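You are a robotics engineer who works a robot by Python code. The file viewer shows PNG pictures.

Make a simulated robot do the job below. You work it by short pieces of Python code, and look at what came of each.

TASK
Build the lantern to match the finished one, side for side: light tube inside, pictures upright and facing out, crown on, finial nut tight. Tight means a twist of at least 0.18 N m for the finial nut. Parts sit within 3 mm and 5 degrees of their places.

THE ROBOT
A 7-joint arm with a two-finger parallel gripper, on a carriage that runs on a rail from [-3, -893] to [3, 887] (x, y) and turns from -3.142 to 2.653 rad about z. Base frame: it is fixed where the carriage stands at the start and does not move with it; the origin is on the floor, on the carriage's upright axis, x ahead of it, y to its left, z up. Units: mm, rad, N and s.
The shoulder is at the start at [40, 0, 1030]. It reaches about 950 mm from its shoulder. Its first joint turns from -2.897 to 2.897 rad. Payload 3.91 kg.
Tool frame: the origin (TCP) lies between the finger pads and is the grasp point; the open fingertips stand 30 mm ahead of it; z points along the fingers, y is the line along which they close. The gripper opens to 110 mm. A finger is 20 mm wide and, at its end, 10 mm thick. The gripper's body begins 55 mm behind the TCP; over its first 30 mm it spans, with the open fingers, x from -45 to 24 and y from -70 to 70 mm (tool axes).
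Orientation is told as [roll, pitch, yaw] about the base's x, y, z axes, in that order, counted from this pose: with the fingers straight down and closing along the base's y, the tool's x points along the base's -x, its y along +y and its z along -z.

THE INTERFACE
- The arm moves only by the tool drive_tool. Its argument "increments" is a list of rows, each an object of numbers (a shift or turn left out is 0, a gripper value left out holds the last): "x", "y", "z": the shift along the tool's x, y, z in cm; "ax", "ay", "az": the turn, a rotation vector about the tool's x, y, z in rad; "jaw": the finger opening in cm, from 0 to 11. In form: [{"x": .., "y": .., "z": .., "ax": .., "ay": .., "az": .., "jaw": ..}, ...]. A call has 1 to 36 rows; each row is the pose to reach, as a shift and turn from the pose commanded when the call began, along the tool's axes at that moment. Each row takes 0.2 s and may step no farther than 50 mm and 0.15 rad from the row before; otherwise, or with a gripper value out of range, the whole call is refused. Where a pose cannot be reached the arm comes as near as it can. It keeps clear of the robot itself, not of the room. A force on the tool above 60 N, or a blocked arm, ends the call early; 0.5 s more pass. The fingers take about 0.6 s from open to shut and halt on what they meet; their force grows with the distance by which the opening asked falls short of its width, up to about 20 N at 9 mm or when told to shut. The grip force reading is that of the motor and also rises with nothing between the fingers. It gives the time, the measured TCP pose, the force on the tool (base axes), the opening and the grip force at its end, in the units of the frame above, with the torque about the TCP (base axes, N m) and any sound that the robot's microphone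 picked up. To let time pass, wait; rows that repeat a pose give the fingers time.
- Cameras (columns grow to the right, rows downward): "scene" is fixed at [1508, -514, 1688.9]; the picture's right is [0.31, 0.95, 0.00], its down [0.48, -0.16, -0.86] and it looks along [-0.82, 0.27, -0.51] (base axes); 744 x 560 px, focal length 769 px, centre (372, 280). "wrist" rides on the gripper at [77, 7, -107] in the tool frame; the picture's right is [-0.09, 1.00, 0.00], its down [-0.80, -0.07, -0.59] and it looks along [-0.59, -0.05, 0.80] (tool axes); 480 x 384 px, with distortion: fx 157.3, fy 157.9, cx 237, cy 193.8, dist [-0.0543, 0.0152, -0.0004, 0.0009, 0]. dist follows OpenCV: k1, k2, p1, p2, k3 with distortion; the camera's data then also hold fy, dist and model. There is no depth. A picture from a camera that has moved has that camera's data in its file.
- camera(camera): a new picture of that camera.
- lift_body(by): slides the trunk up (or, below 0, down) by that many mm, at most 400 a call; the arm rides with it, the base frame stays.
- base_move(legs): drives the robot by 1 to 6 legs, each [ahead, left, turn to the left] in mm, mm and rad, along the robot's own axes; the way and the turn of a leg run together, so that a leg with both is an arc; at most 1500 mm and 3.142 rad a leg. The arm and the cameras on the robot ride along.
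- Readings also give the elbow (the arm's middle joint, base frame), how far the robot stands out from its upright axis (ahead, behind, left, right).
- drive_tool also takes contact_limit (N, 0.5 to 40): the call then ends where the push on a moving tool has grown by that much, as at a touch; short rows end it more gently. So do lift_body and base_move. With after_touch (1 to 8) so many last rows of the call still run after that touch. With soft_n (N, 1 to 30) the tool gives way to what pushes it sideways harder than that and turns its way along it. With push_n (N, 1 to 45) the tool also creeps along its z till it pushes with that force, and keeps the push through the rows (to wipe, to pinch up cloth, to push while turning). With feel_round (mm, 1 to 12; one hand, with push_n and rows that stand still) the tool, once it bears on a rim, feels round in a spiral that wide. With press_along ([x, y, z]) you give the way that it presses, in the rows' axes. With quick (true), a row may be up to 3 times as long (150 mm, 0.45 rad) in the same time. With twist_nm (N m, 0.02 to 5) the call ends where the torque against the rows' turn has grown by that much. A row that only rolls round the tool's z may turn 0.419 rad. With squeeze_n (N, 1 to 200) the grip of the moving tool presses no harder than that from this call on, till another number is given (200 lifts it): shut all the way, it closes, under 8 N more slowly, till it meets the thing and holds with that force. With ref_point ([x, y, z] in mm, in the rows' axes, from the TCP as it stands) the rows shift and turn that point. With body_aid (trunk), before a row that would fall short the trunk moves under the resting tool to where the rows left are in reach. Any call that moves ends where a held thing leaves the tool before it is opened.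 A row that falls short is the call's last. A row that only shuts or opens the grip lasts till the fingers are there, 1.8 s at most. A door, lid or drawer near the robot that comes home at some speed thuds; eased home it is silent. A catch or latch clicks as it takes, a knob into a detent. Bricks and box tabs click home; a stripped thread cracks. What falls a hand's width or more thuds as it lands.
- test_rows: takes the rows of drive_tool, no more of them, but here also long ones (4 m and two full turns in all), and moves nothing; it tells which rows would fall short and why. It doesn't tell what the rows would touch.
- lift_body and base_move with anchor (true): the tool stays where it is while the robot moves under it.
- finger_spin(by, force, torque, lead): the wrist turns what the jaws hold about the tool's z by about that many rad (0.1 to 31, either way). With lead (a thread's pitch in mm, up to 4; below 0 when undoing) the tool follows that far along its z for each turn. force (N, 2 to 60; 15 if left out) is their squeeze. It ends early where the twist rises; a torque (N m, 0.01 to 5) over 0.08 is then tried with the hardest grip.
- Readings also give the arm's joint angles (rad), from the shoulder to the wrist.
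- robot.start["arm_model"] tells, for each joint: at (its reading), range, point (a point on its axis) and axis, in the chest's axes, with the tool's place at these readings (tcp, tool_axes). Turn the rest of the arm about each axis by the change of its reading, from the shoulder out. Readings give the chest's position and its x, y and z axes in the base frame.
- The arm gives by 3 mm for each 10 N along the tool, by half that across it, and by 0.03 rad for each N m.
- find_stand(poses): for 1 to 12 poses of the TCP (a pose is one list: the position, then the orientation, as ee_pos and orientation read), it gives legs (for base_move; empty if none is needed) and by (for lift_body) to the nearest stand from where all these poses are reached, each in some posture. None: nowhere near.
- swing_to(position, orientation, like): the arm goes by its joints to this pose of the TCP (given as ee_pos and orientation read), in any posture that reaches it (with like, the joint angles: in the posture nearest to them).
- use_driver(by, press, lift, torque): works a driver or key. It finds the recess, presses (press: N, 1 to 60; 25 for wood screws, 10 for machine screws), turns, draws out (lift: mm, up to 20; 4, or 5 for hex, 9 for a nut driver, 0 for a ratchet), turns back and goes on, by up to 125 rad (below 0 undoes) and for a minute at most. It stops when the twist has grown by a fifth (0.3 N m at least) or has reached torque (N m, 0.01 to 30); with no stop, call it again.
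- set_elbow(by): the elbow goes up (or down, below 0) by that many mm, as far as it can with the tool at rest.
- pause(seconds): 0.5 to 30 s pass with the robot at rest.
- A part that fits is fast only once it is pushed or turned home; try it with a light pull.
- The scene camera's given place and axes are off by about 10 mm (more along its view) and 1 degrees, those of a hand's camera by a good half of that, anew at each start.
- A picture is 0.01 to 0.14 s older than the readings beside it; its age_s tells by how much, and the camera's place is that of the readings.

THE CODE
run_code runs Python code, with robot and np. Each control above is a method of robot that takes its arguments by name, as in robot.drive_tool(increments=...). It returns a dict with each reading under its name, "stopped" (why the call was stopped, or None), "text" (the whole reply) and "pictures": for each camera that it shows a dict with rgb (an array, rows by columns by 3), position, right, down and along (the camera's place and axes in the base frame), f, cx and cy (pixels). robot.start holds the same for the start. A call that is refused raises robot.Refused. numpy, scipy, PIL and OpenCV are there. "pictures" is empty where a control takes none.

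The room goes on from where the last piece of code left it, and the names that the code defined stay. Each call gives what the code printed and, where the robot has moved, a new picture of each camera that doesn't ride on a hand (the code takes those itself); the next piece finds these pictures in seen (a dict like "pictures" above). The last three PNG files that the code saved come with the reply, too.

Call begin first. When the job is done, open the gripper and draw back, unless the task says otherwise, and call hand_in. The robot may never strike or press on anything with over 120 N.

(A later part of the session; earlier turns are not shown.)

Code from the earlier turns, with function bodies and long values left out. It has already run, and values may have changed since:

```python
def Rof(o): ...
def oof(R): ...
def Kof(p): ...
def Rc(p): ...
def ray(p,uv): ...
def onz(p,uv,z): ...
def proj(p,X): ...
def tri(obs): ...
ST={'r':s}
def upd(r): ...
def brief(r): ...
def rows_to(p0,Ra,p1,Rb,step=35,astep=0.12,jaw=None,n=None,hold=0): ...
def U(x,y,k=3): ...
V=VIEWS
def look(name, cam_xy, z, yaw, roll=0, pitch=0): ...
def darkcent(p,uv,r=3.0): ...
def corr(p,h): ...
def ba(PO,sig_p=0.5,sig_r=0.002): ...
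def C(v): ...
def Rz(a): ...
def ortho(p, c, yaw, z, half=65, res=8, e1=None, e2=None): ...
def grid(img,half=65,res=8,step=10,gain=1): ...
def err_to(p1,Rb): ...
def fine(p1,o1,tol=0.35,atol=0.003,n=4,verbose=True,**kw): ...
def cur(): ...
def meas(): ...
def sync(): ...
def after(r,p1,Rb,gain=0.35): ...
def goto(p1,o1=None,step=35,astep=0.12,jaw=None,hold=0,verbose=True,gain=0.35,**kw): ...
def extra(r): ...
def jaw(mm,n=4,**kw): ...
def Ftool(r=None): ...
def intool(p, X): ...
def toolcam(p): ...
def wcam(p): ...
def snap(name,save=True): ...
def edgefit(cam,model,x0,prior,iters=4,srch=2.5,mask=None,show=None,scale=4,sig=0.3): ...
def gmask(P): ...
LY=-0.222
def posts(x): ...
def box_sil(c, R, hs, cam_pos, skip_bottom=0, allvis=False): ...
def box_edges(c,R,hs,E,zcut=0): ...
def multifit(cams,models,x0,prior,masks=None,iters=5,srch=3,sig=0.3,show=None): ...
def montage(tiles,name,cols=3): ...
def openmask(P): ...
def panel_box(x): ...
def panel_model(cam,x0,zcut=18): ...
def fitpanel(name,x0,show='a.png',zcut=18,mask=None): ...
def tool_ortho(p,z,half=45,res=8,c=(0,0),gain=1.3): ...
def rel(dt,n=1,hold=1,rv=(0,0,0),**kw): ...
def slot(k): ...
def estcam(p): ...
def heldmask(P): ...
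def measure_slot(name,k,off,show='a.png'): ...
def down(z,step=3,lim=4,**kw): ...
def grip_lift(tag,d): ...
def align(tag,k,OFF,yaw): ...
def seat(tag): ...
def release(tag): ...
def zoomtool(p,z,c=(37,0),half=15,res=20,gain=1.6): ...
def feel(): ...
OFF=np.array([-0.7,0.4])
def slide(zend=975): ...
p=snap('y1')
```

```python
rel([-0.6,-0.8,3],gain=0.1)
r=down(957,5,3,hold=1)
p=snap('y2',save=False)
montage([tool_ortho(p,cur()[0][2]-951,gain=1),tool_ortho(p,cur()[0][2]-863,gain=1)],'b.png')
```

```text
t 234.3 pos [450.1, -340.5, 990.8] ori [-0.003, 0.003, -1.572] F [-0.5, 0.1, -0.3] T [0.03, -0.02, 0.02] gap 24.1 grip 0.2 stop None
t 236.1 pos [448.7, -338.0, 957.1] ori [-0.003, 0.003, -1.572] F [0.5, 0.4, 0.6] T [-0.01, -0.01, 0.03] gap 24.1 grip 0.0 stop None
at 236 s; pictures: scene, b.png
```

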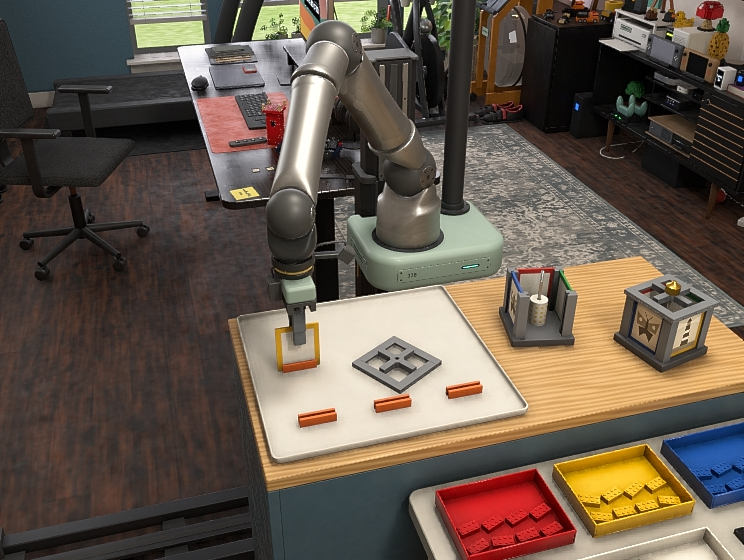

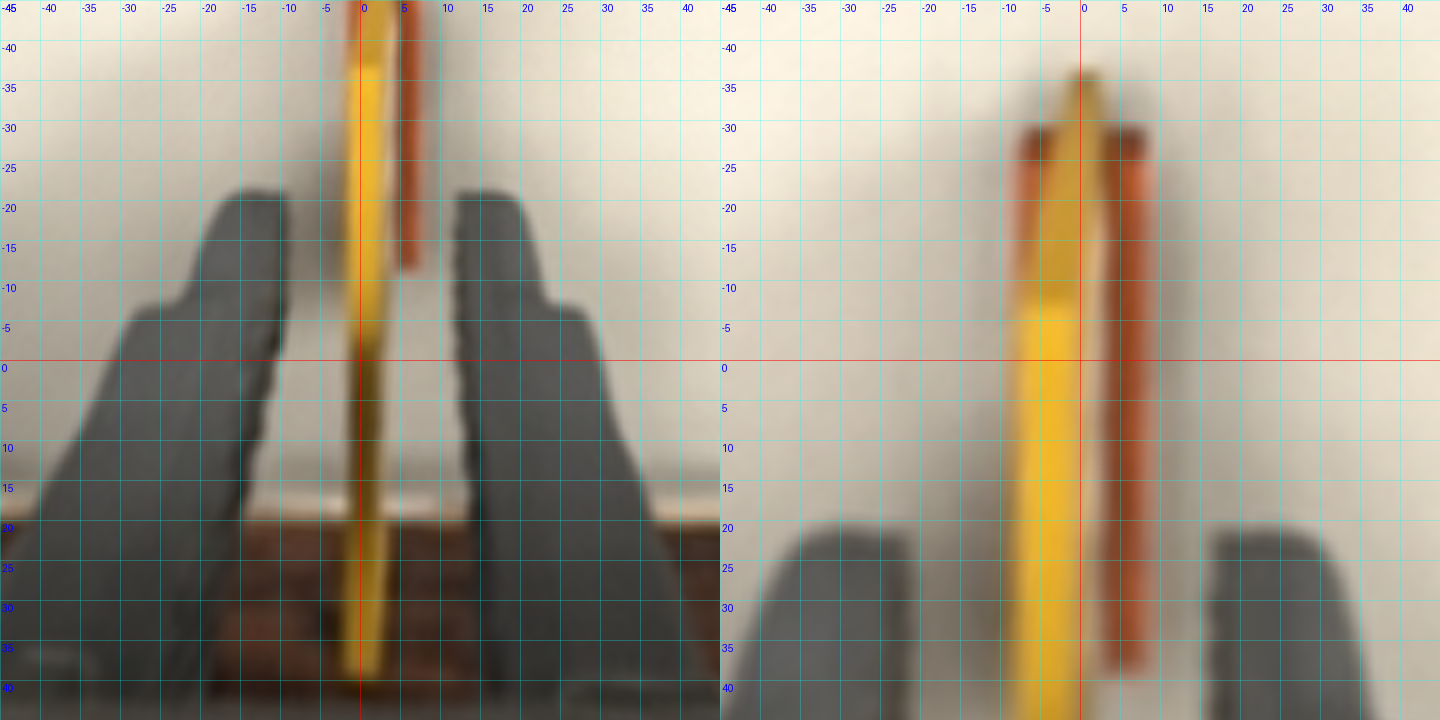

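```python
zg=grip_lift('y',[-0.6,0.0])
```

```text
t 236.9 pos [449.1, -339.1, 958.5] ori [-0.003, 0.003, -1.572] F [0.0, -0.2, 0.7] T [0.03, -0.03, 0.0] gap 12.4 grip 0.0 stop None
t 238.5 pos [449.2, -339.0, 958.5] ori [-0.003, 0.003, -1.572] F [0.8, 0.4, 0.4] T [0.0, -0.03, -0.06] gap 3.2 grip 19.5 stop None
957.1583857771049
t 240.7 pos [449.2, -338.9, 981.8] ori [-0.003, 0.003, -1.572] F [0.4, 0.1, -0.7] T [-0.01, 0.03, -0.01] gap 3.2 grip 19.0 stop None
t 242.4 pos [449.4, -338.8, 1101.7] ori [-0.003, 0.003, -1.572] F [0.0, 0.0, 1.1] T [0.01, 0.03, -0.01] gap 3.2 grip 19.6 stop None
at 242 s; pictures: scene, y4.png, b.png
```

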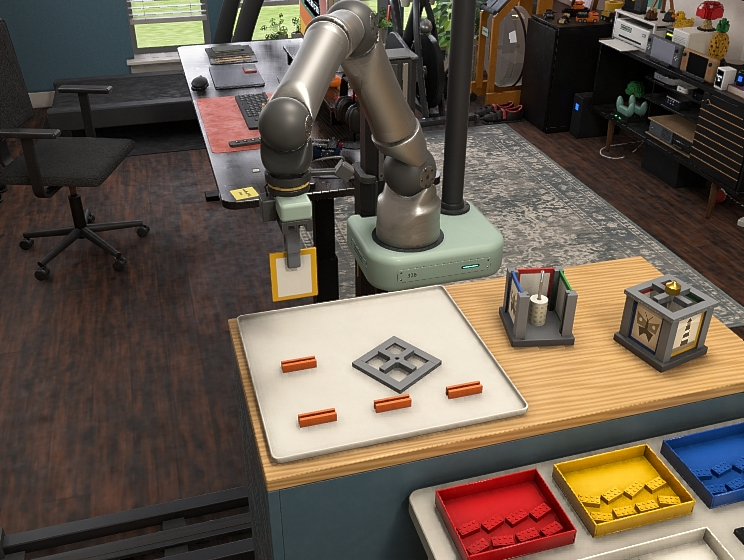

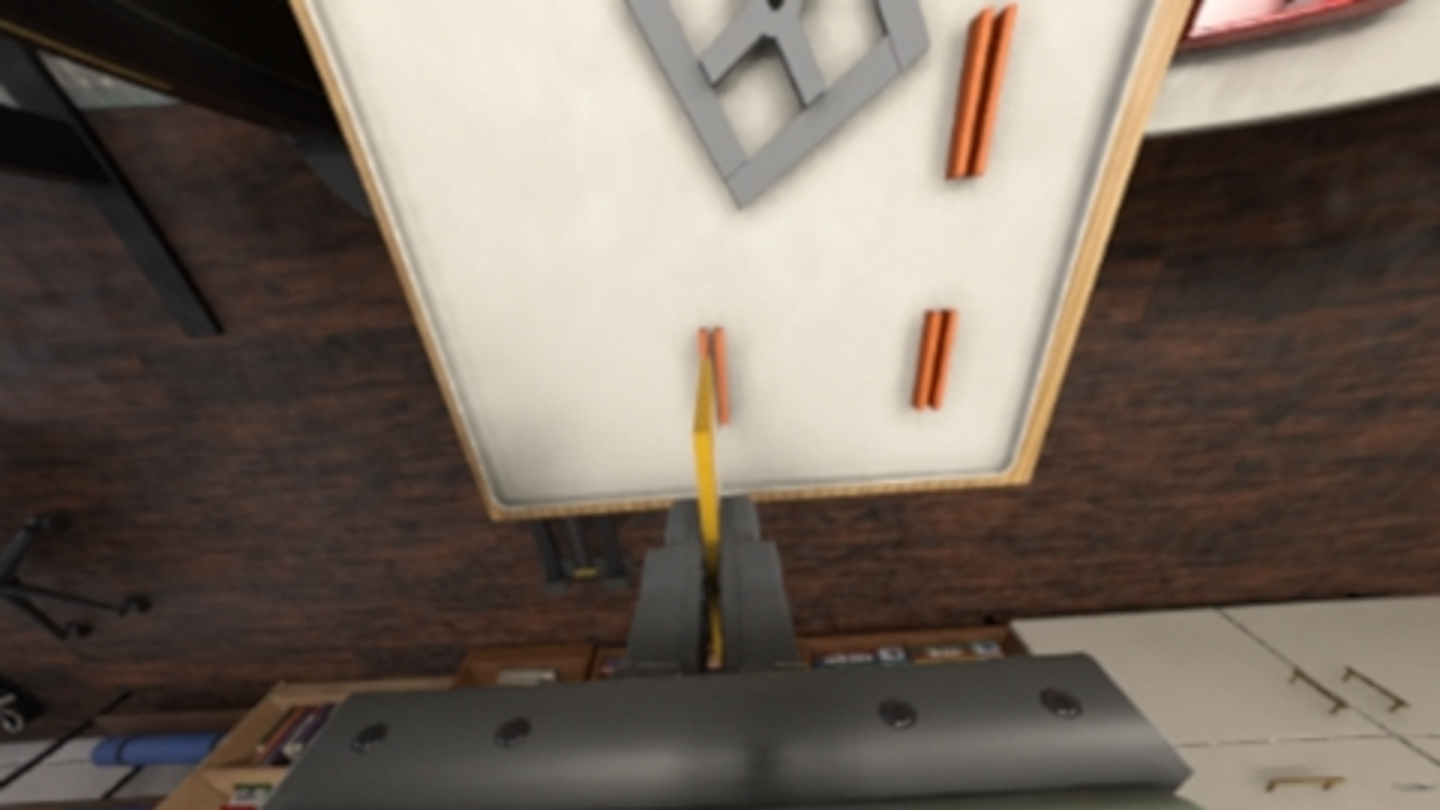

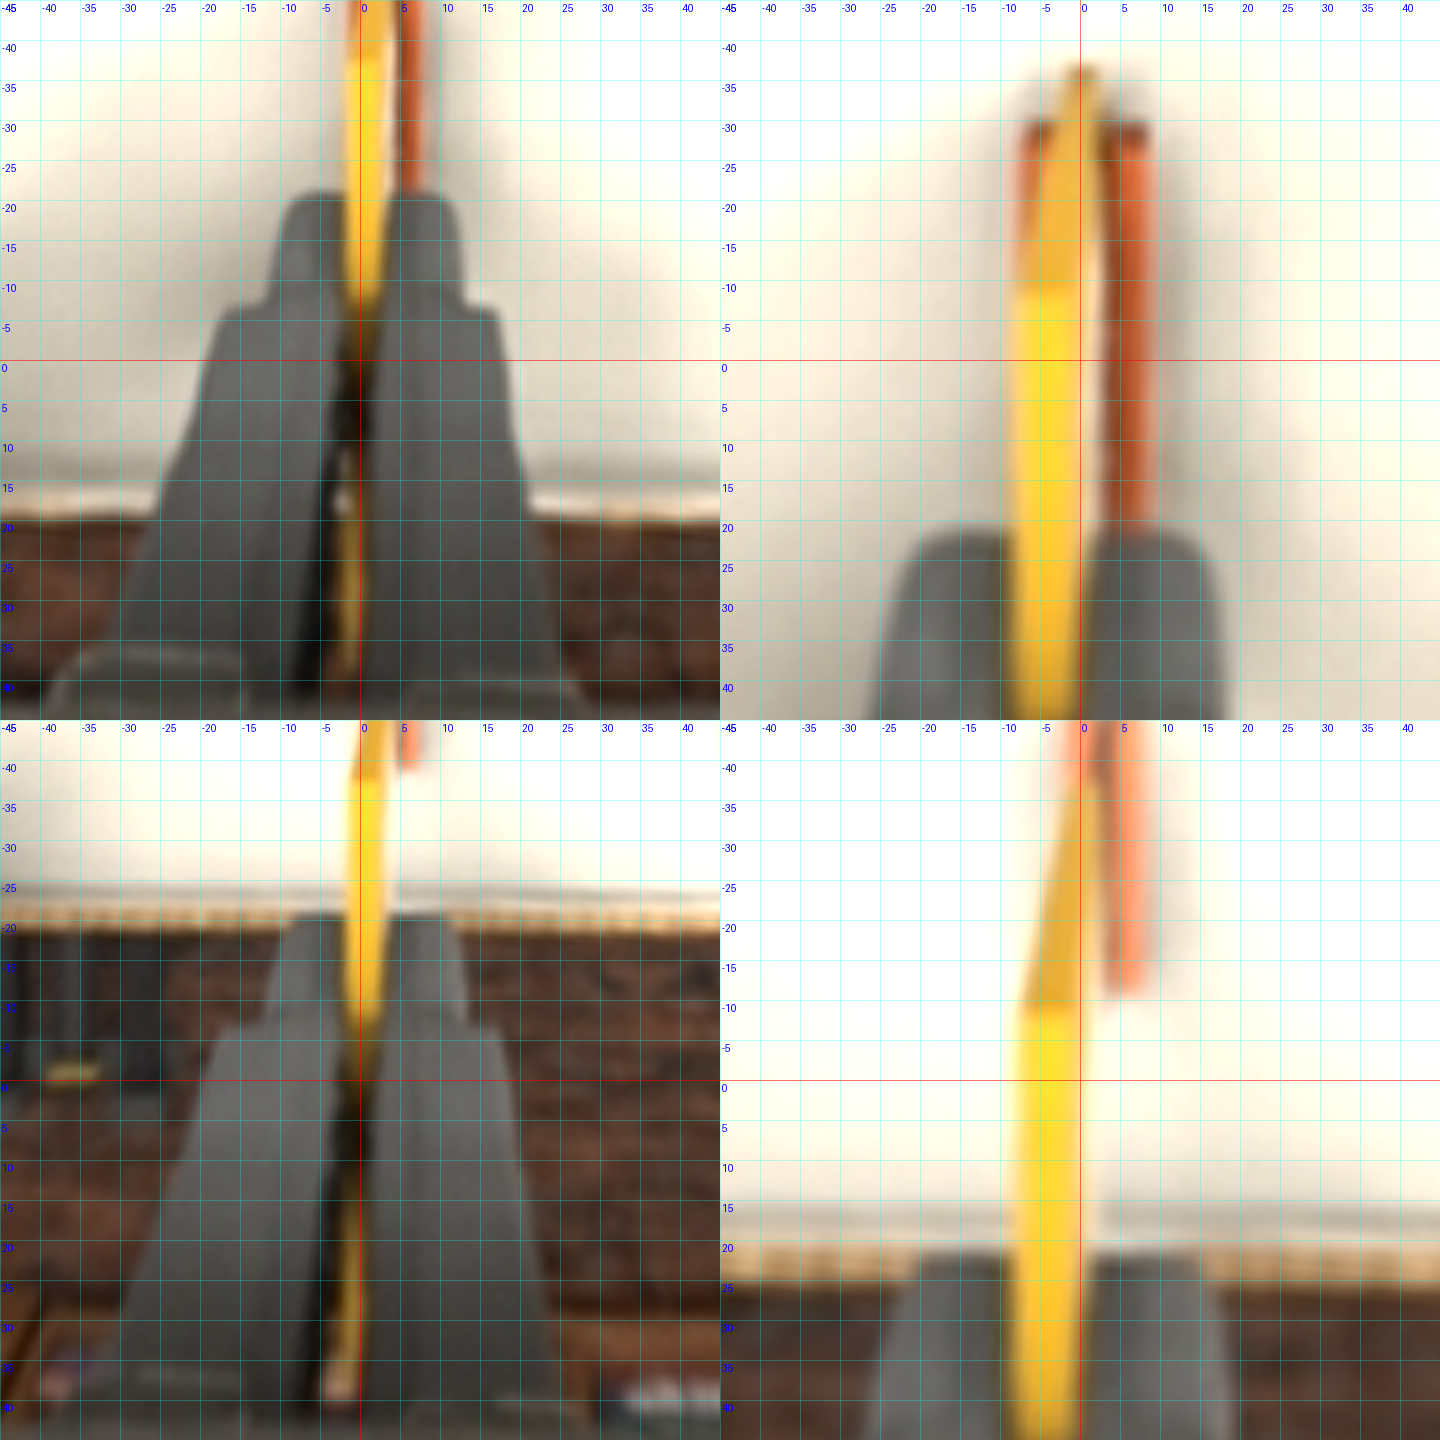

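```python
OFF=np.array([-0.4,0.4])
align('y','Y',OFF,LY+np.pi/2)
```

```text
t 248.8 pos [497.7, 103.4, 1103.1] ori [-0.003, 0.006, 1.346] F [0.6, -0.6, -0.2] T [-0.02, 0.03, 0.01] gap 3.2 grip 19.1 stop None
t 250.2 pos [494.9, 105.6, 1069.4] ori [-0.002, 0.004, 1.346] F [0.2, -0.1, -0.5] T [0.0, -0.04, 0.01] gap 3.2 grip 19.5 stop None
fit [452.693 115.113 967.303  -0.216  -0.205] 0.15778446655013229 74 slot in tool [ -0.615  -0.881 102.277] need move [-0.215 -1.281] dyaw 0.0074
t 251.4 pos [498.1, 105.3, 1063.7] ori [-0.002, 0.006, 1.353] F [0.7, -0.9, -0.6] T [-0.01, -0.02, -0.03] gap 3.2 grip 18.8 stop None
fit [452.347 115.381 966.081  -0.216  -0.018] 0.22087066485677193 74 slot in tool [-0.607  0.689 97.51 ] need move [-0.207  0.289] dyaw 0.0023
at 251 s; pictures: scene, y6.png, a.png
```

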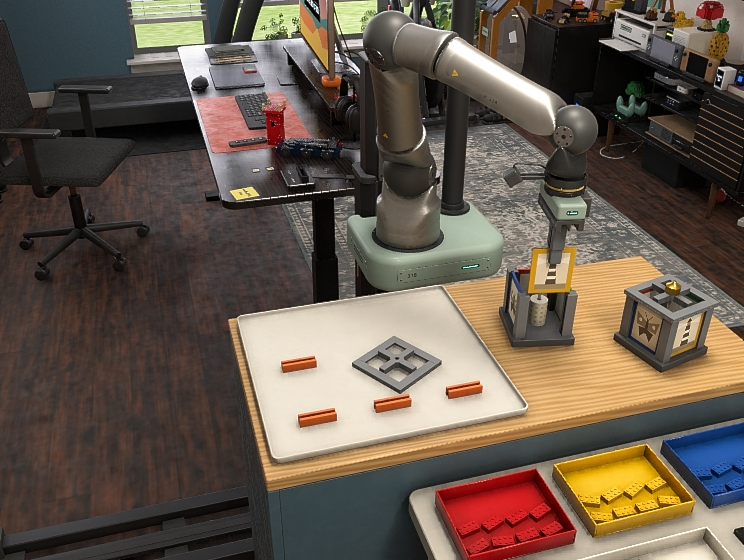

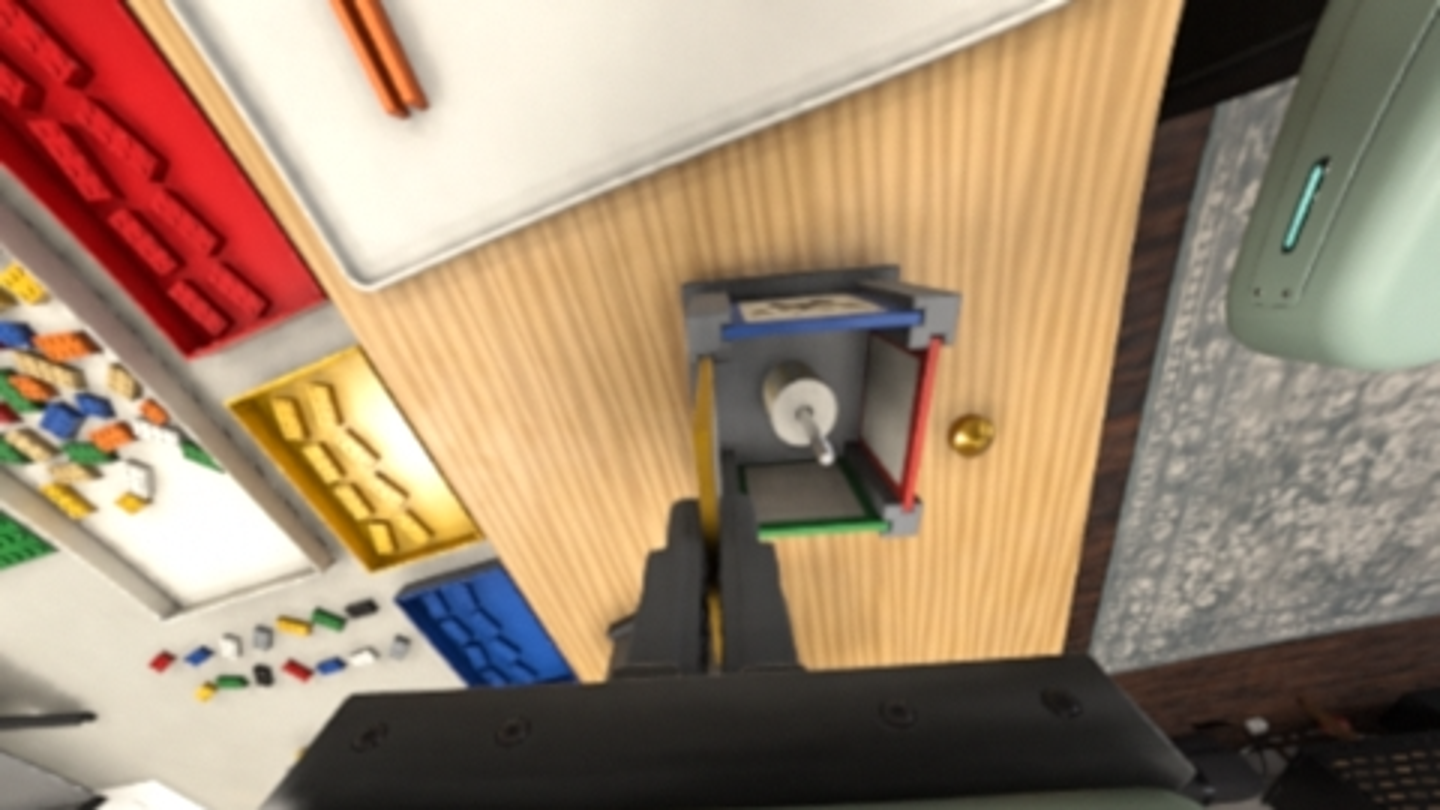

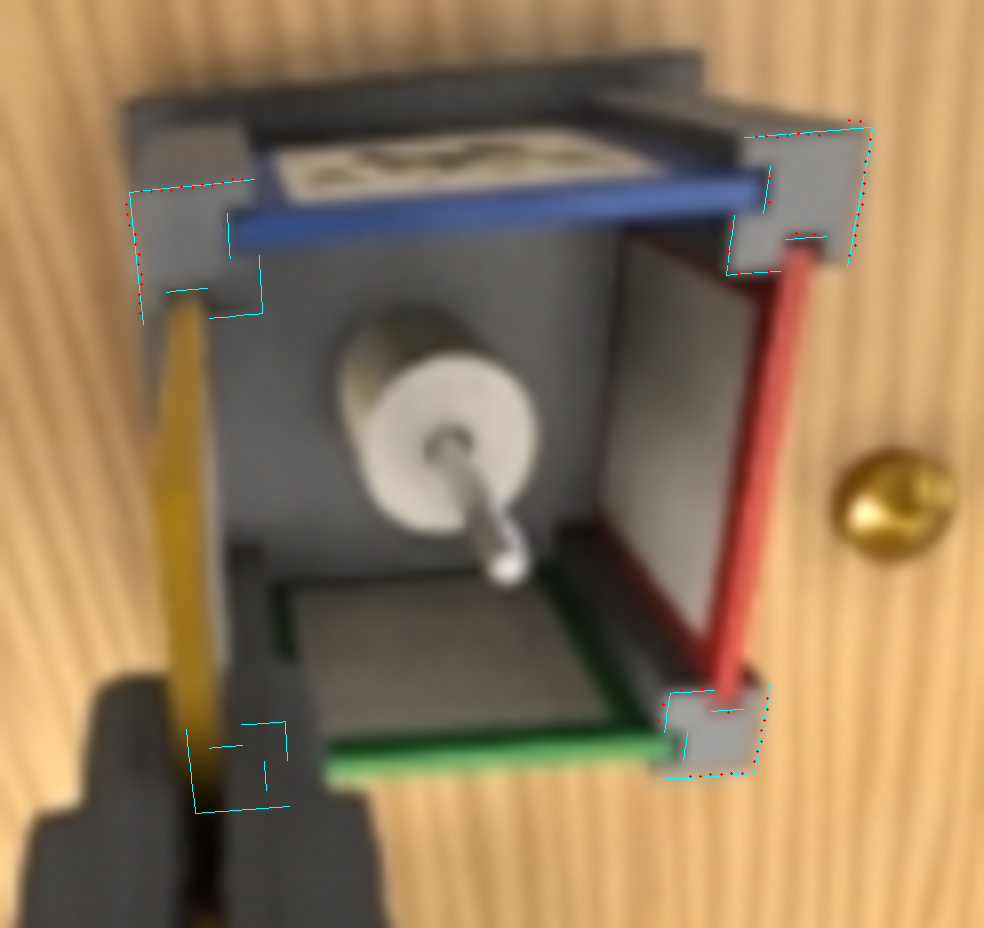

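```python
r=rel([0,0.1,13],step=1,contact_limit=3,gain=0.1);print(Ftool())
snap('y7');d,dy=measure_slot('y7','Y',OFF,show=None)
```

```text
t 254.6 pos [496.8, 104.4, 1050.6] ori [-0.002, 0.005, 1.353] F [-0.4, 0.8, 0.7] T [-0.02, -0.03, 0.0] gap 3.2 grip 19.1 stop None
(array([-0.691,  0.562, -0.705]), array([0.034, 0.013, 0.   ]))
fit [451.837 115.132 966.676  -0.221  -0.205] 0.1262298940354309 80 slot in tool [-0.14   1.068 83.916] need move [0.26  0.668] dyaw -0.0025
at 255 s; pictures: scene, y7.png
```

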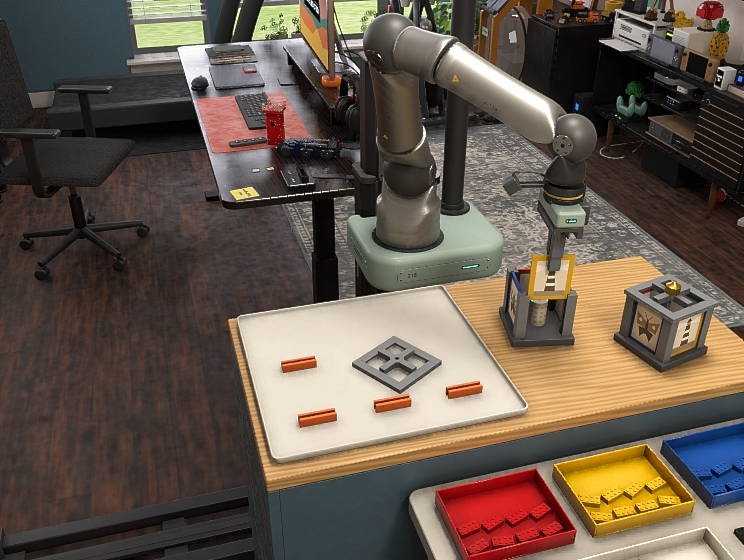

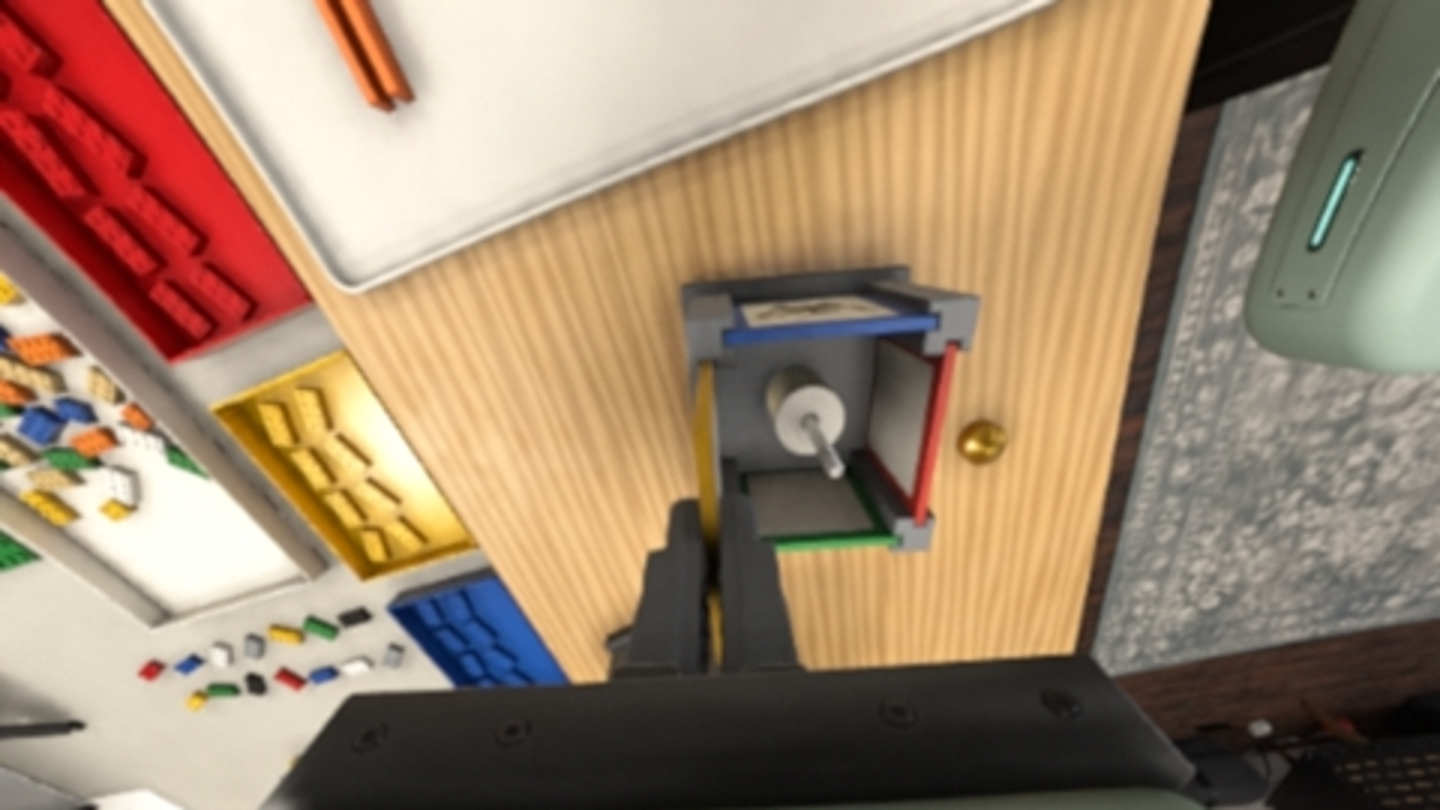

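```python
rel([0.0,0.3,0],gain=0.05,hold=2)
slide()
snap('y8')
```

```text
t 255.3 pos [496.8, 104.5, 1050.7] ori [-0.002, 0.005, 1.353] F [0.4, -0.2, -0.3] T [0.0, 0.02, 0.02] gap 3.2 grip 18.3 stop None
t 257.3 pos [497.7, 105.5, 1031.6] ori [-0.004, 0.005, 1.353] F [-0.4, 0.2, -0.5] T [-0.03, 0.02, -0.02] gap 3.2 grip 19.6 stop None
t 259.3 pos [496.4, 104.5, 1012.3] ori [-0.004, 0.005, 1.353] F [0.4, -0.3, -0.6] T [0.0, 0.02, 0.0] gap 3.2 grip 19.0 stop None
t 261.3 pos [496.0, 104.1, 994.2] ori [-0.004, 0.005, 1.352] F [1.1, -0.5, 0.0] T [0.04, -0.01, 0.01] gap 3.2 grip 19.2 stop None
t 263.3 pos [496.9, 104.5, 974.3] ori [-0.002, 0.006, 1.353] F [0.9, 0.0, -0.1] T [0.02, 0.01, 0.01] gap 3.2 grip 18.6 stop None
t 265.1 pos [496.6, 104.5, 971.4] ori [-0.004, 0.005, 1.353] F [0.5, 0.3, 0.5] T [0.01, 0.01, 0.0] gap 3.2 grip 18.9 stop stopped in row 7: the force on the tool changed by as much as was asked; the commanded pose now lies on the row's line, as far along as the tool got
(array([-0.398, -0.425, -0.5  ]), array([-0.012, -0.008, -0.   ]))
at 265 s; pictures: scene, y8.png
```

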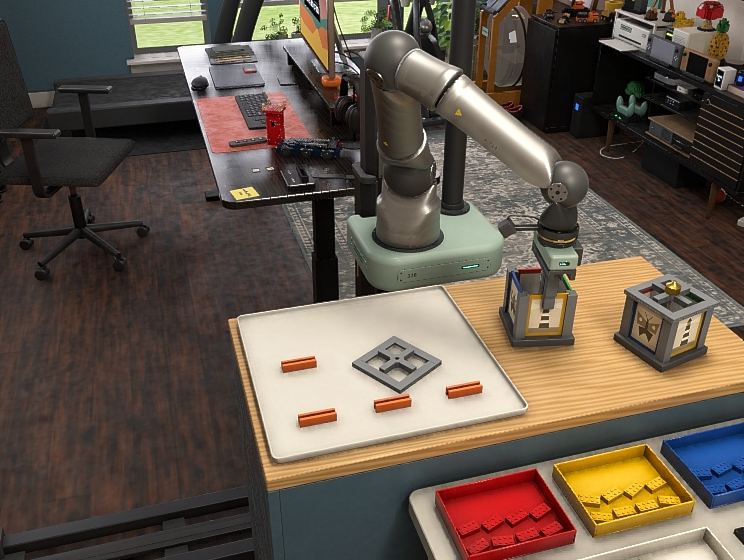

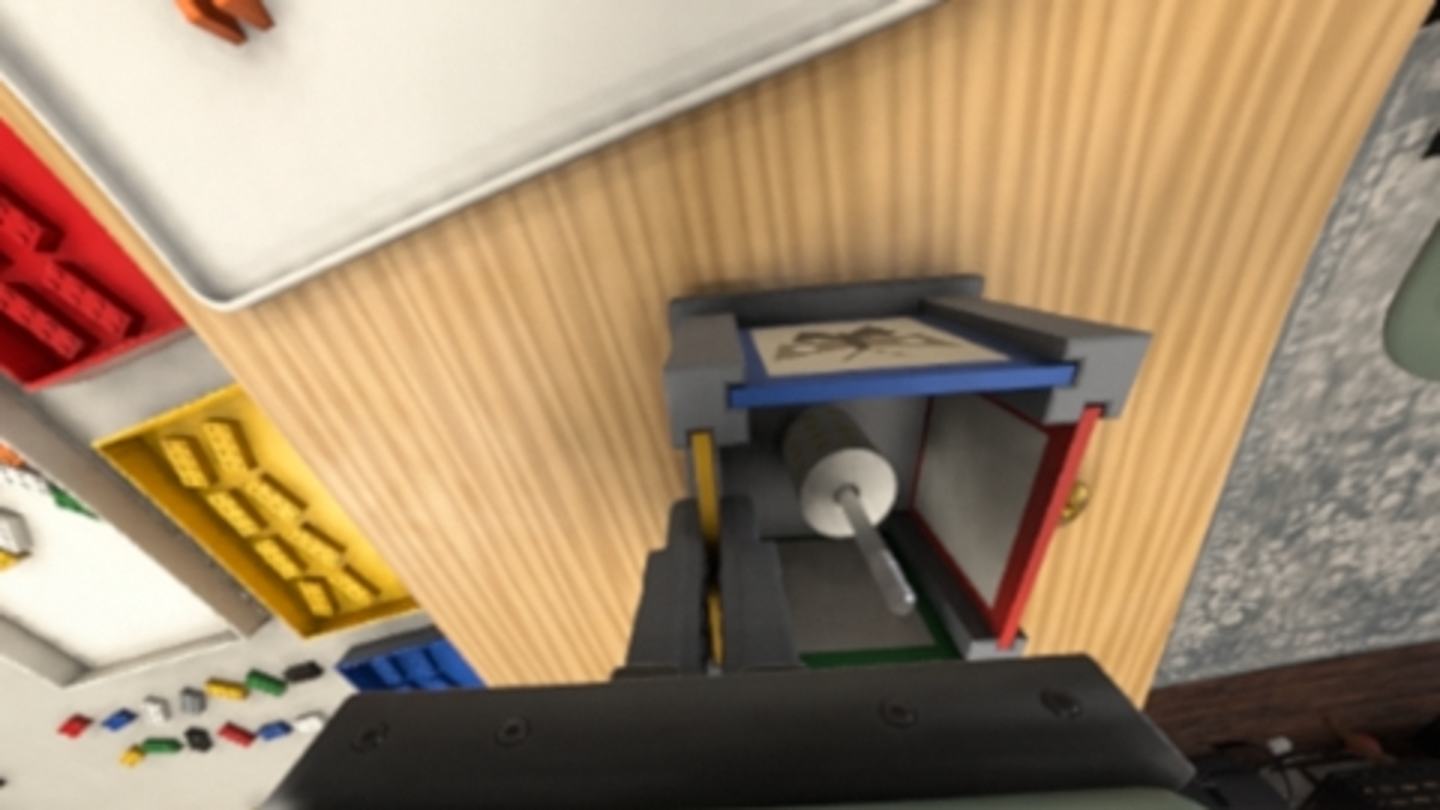

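```python
release('y')
goto([540,-172,1075],[0,0,0.3])
goto([545,-165,980],[0,0,0.3],step=15,hold=1,jaw=46)
p=snap('c1');c=wcam(p)
montage([grid(ortho(c,[490.7,-173.1],0.0,878,85,5),85,5,10),grid(ortho(c,[490.7,-173.1],0.0,869,85,5),85,5,10)],'b.png')
```

```text
t 266.1 pos [496.5, 104.5, 971.4] ori [-0.004, 0.005, 1.353] F [-0.7, -0.2, 1.0] T [0.03, 0.01, 0.0] gap 18.1 grip 0.0 stop None
t 268.5 pos [496.5, 105.1, 1016.1] ori [-0.004, 0.005, 1.353] F [-0.9, -0.3, 0.1] T [0.0, 0.01, -0.01] gap 18.1 grip 0.1 stop None
t 269.5 pos [496.2, 104.3, 1077.1] ori [-0.004, 0.005, 1.353] F [0.6, 0.4, -0.6] T [0.0, -0.02, 0.01] gap 18.1 grip 0.0 stop None
(array([453.468, 114.704, 965.861,  -0.219,  -0.24 ]), 0.17733426783078376, 67)
t 271.8 pos [539.8, -172.5, 1073.8] ori [0.004, 0.0, 0.301] F [-0.6, 0.5, 0.0] T [0.01, -0.04, 0.0] gap 18.1 grip 0.0 stop None
t 273.8 pos [546.0, -166.7, 977.8] ori [0.004, -0.002, 0.303] F [-0.7, -0.5, 0.6] T [0.01, 0.01, 0.0] gap 46.4 grip 0.0 stop None
at 274 s; pictures: scene, y9.png, c1.png, b.png
```

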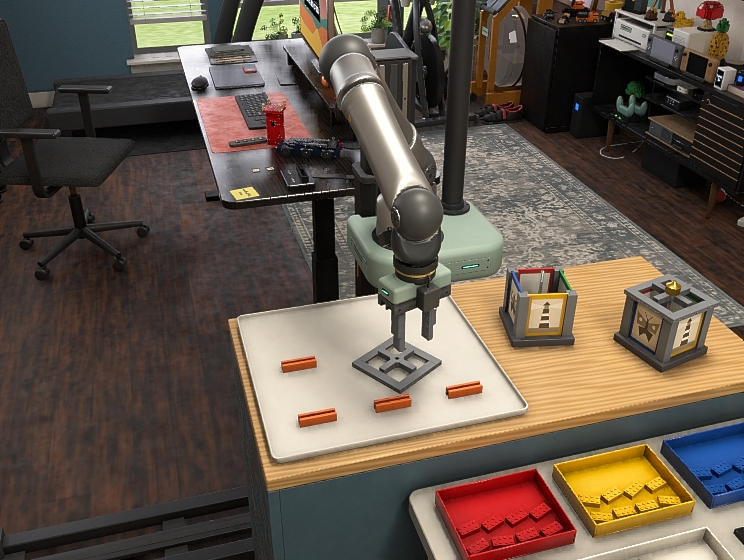

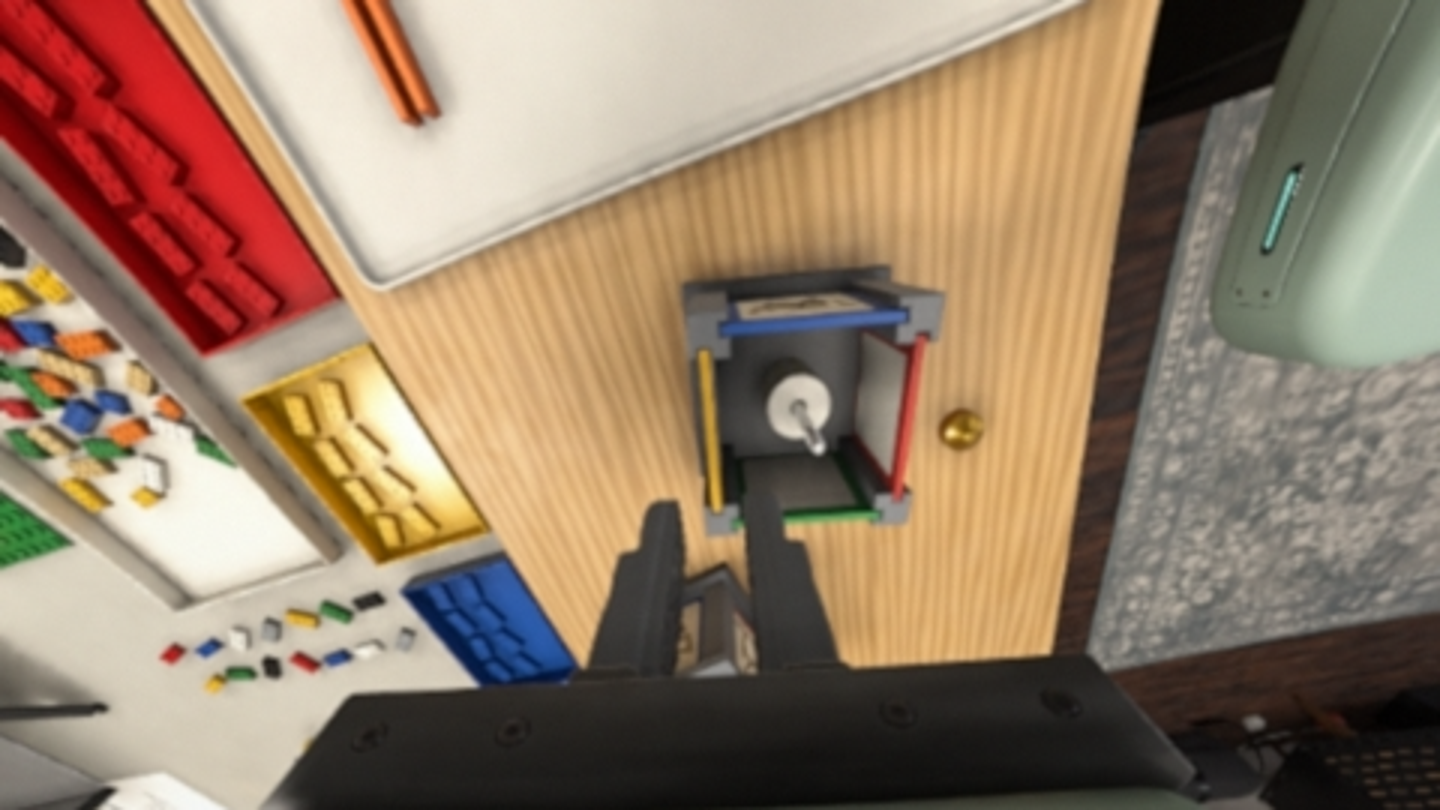

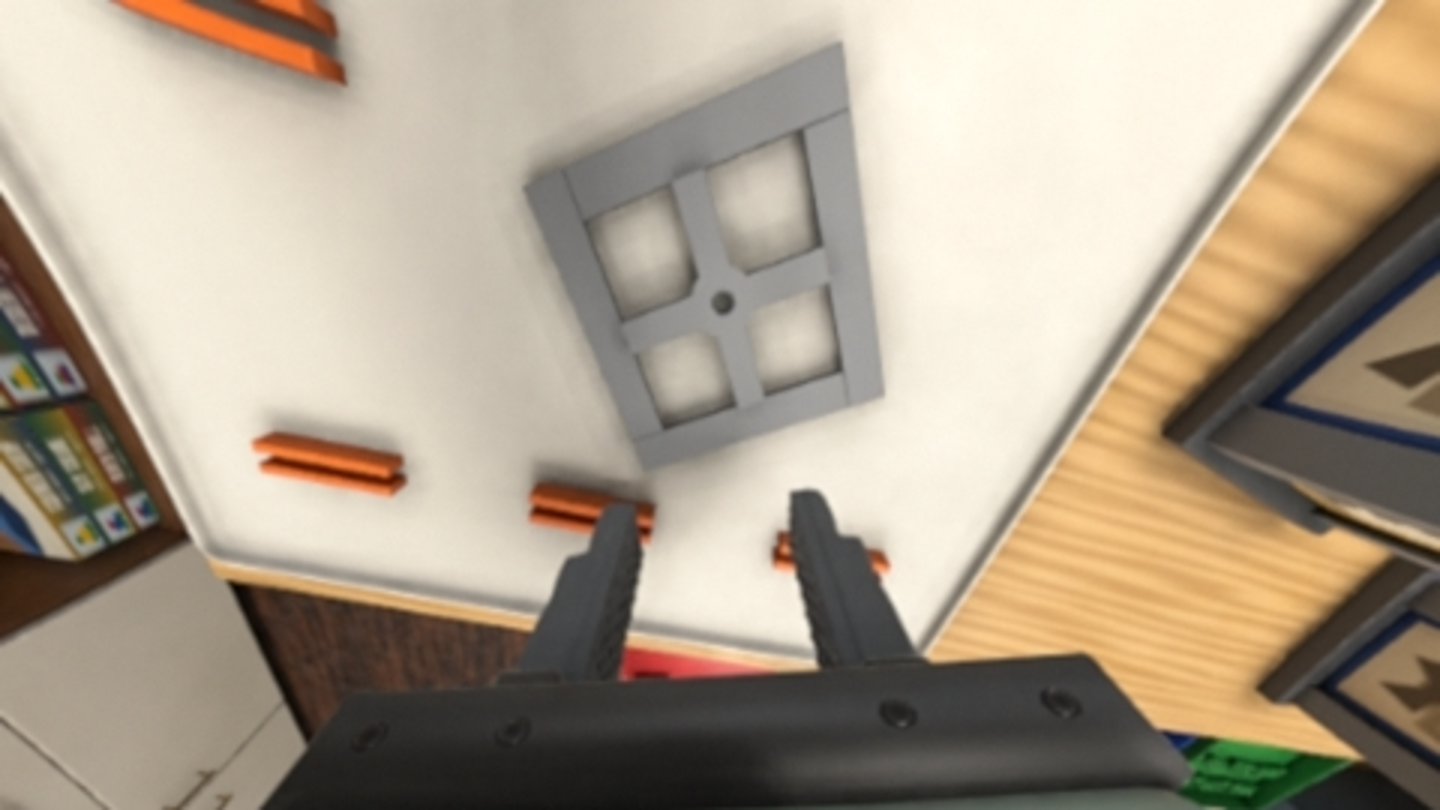

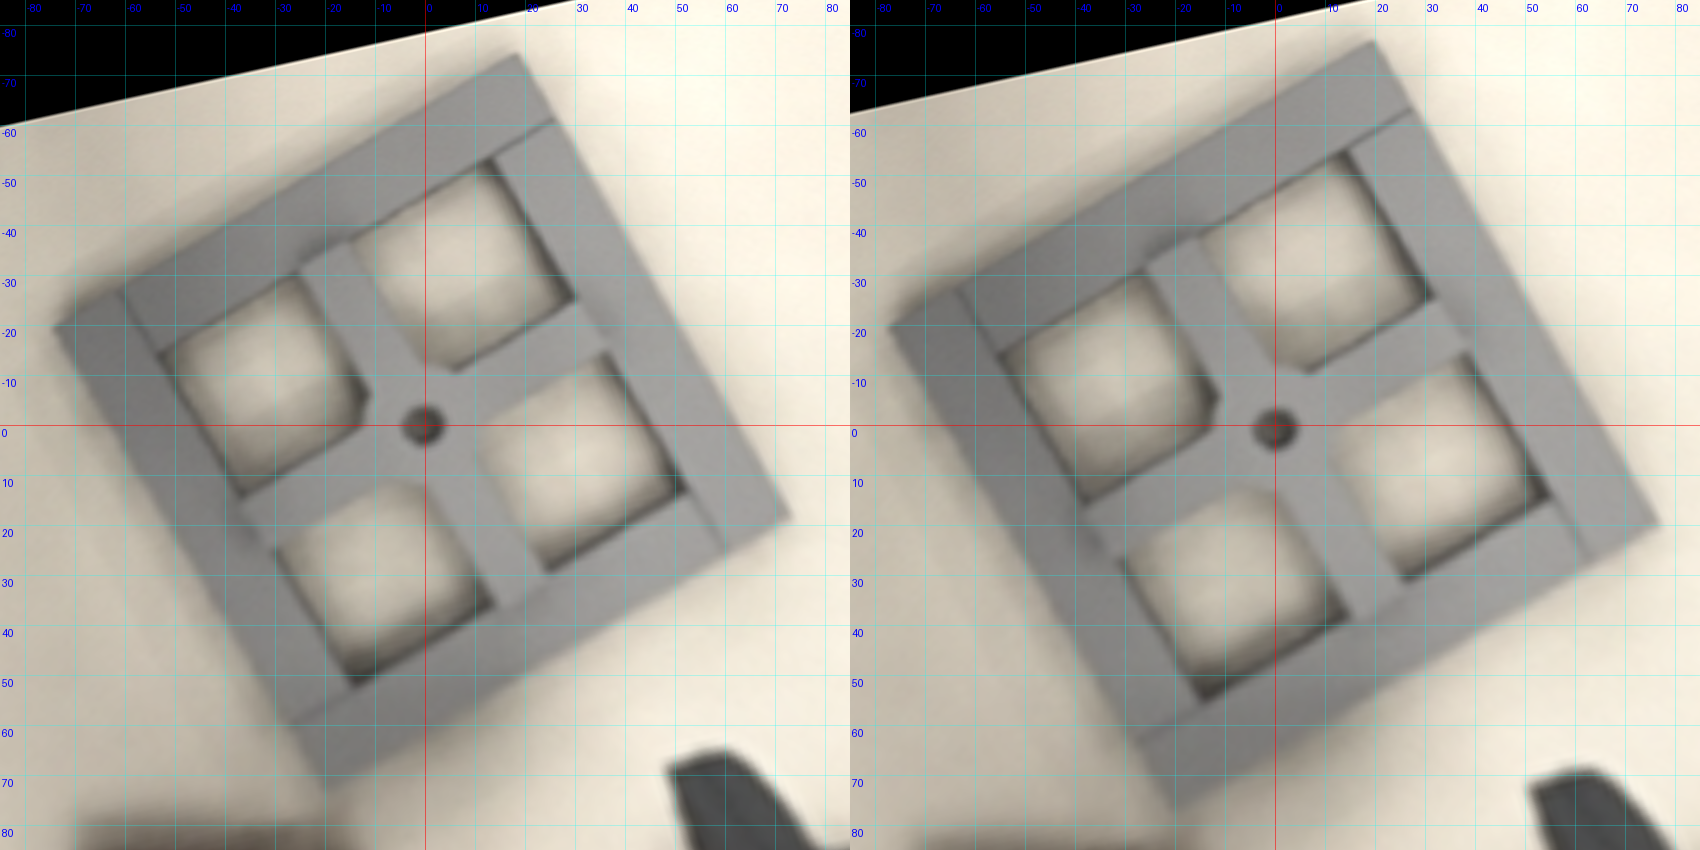

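```python
def ring_model(cam,x0):
    def box(x):
        cx,cy,zt,yaw,w,t=x[:6]; return np.array([cx,cy,zt-t/2]),Rz(yaw),np.array([w/2,w/2,t/2])
    c,R,hs=box(x0);E=box_sil(c,R,hs,cam['position'],allvis=True)
    return lambda x: box_edges(*box(x),E)
vs=['c1','v12','v13','v14','v15','t2','g1']
cams=[wcam(V[v]) if 'est' in V[v] else C(v) for v in vs]
x0=[490.7,-173.1,871,0.537,111,8]
xc,rs=multifit(cams,[ring_model(c,x0) for c in cams],x0,[3,3,3,.03,3,3],masks=[openmask]*6+[lambda P:P[:,1]>160],show='a.png',srch=2)
print(xc,rs)
vs=['v10','v11','v4','v6','t3','u7','g9']
cams=[wcam(V[v]) if 'est' in V[v] else C(v) for v in vs]
x0=[569.5,304,972,0.222,111,8]
xf,rs=multifit(cams,[ring_model(c,x0) for c in cams],x0,[3,3,3,.03,3,3],masks=[openmask]*5+[heldmask]*2,show='b.png',srch=2)
print(xf,rs)
```

```text
[ 490.491 -173.174  871.319    0.535  112.185    7.548] [0.14, 0.13, 0.11, 0.13, 0.25, 0.11, 0.22]
[570.268 304.252 972.735   0.223 112.217   8.31 ] [0.25, 0.13, 0.13, 0.13, 0.37, 0.13, 0.25]
at 274 s; pictures: a.png, b.png
```

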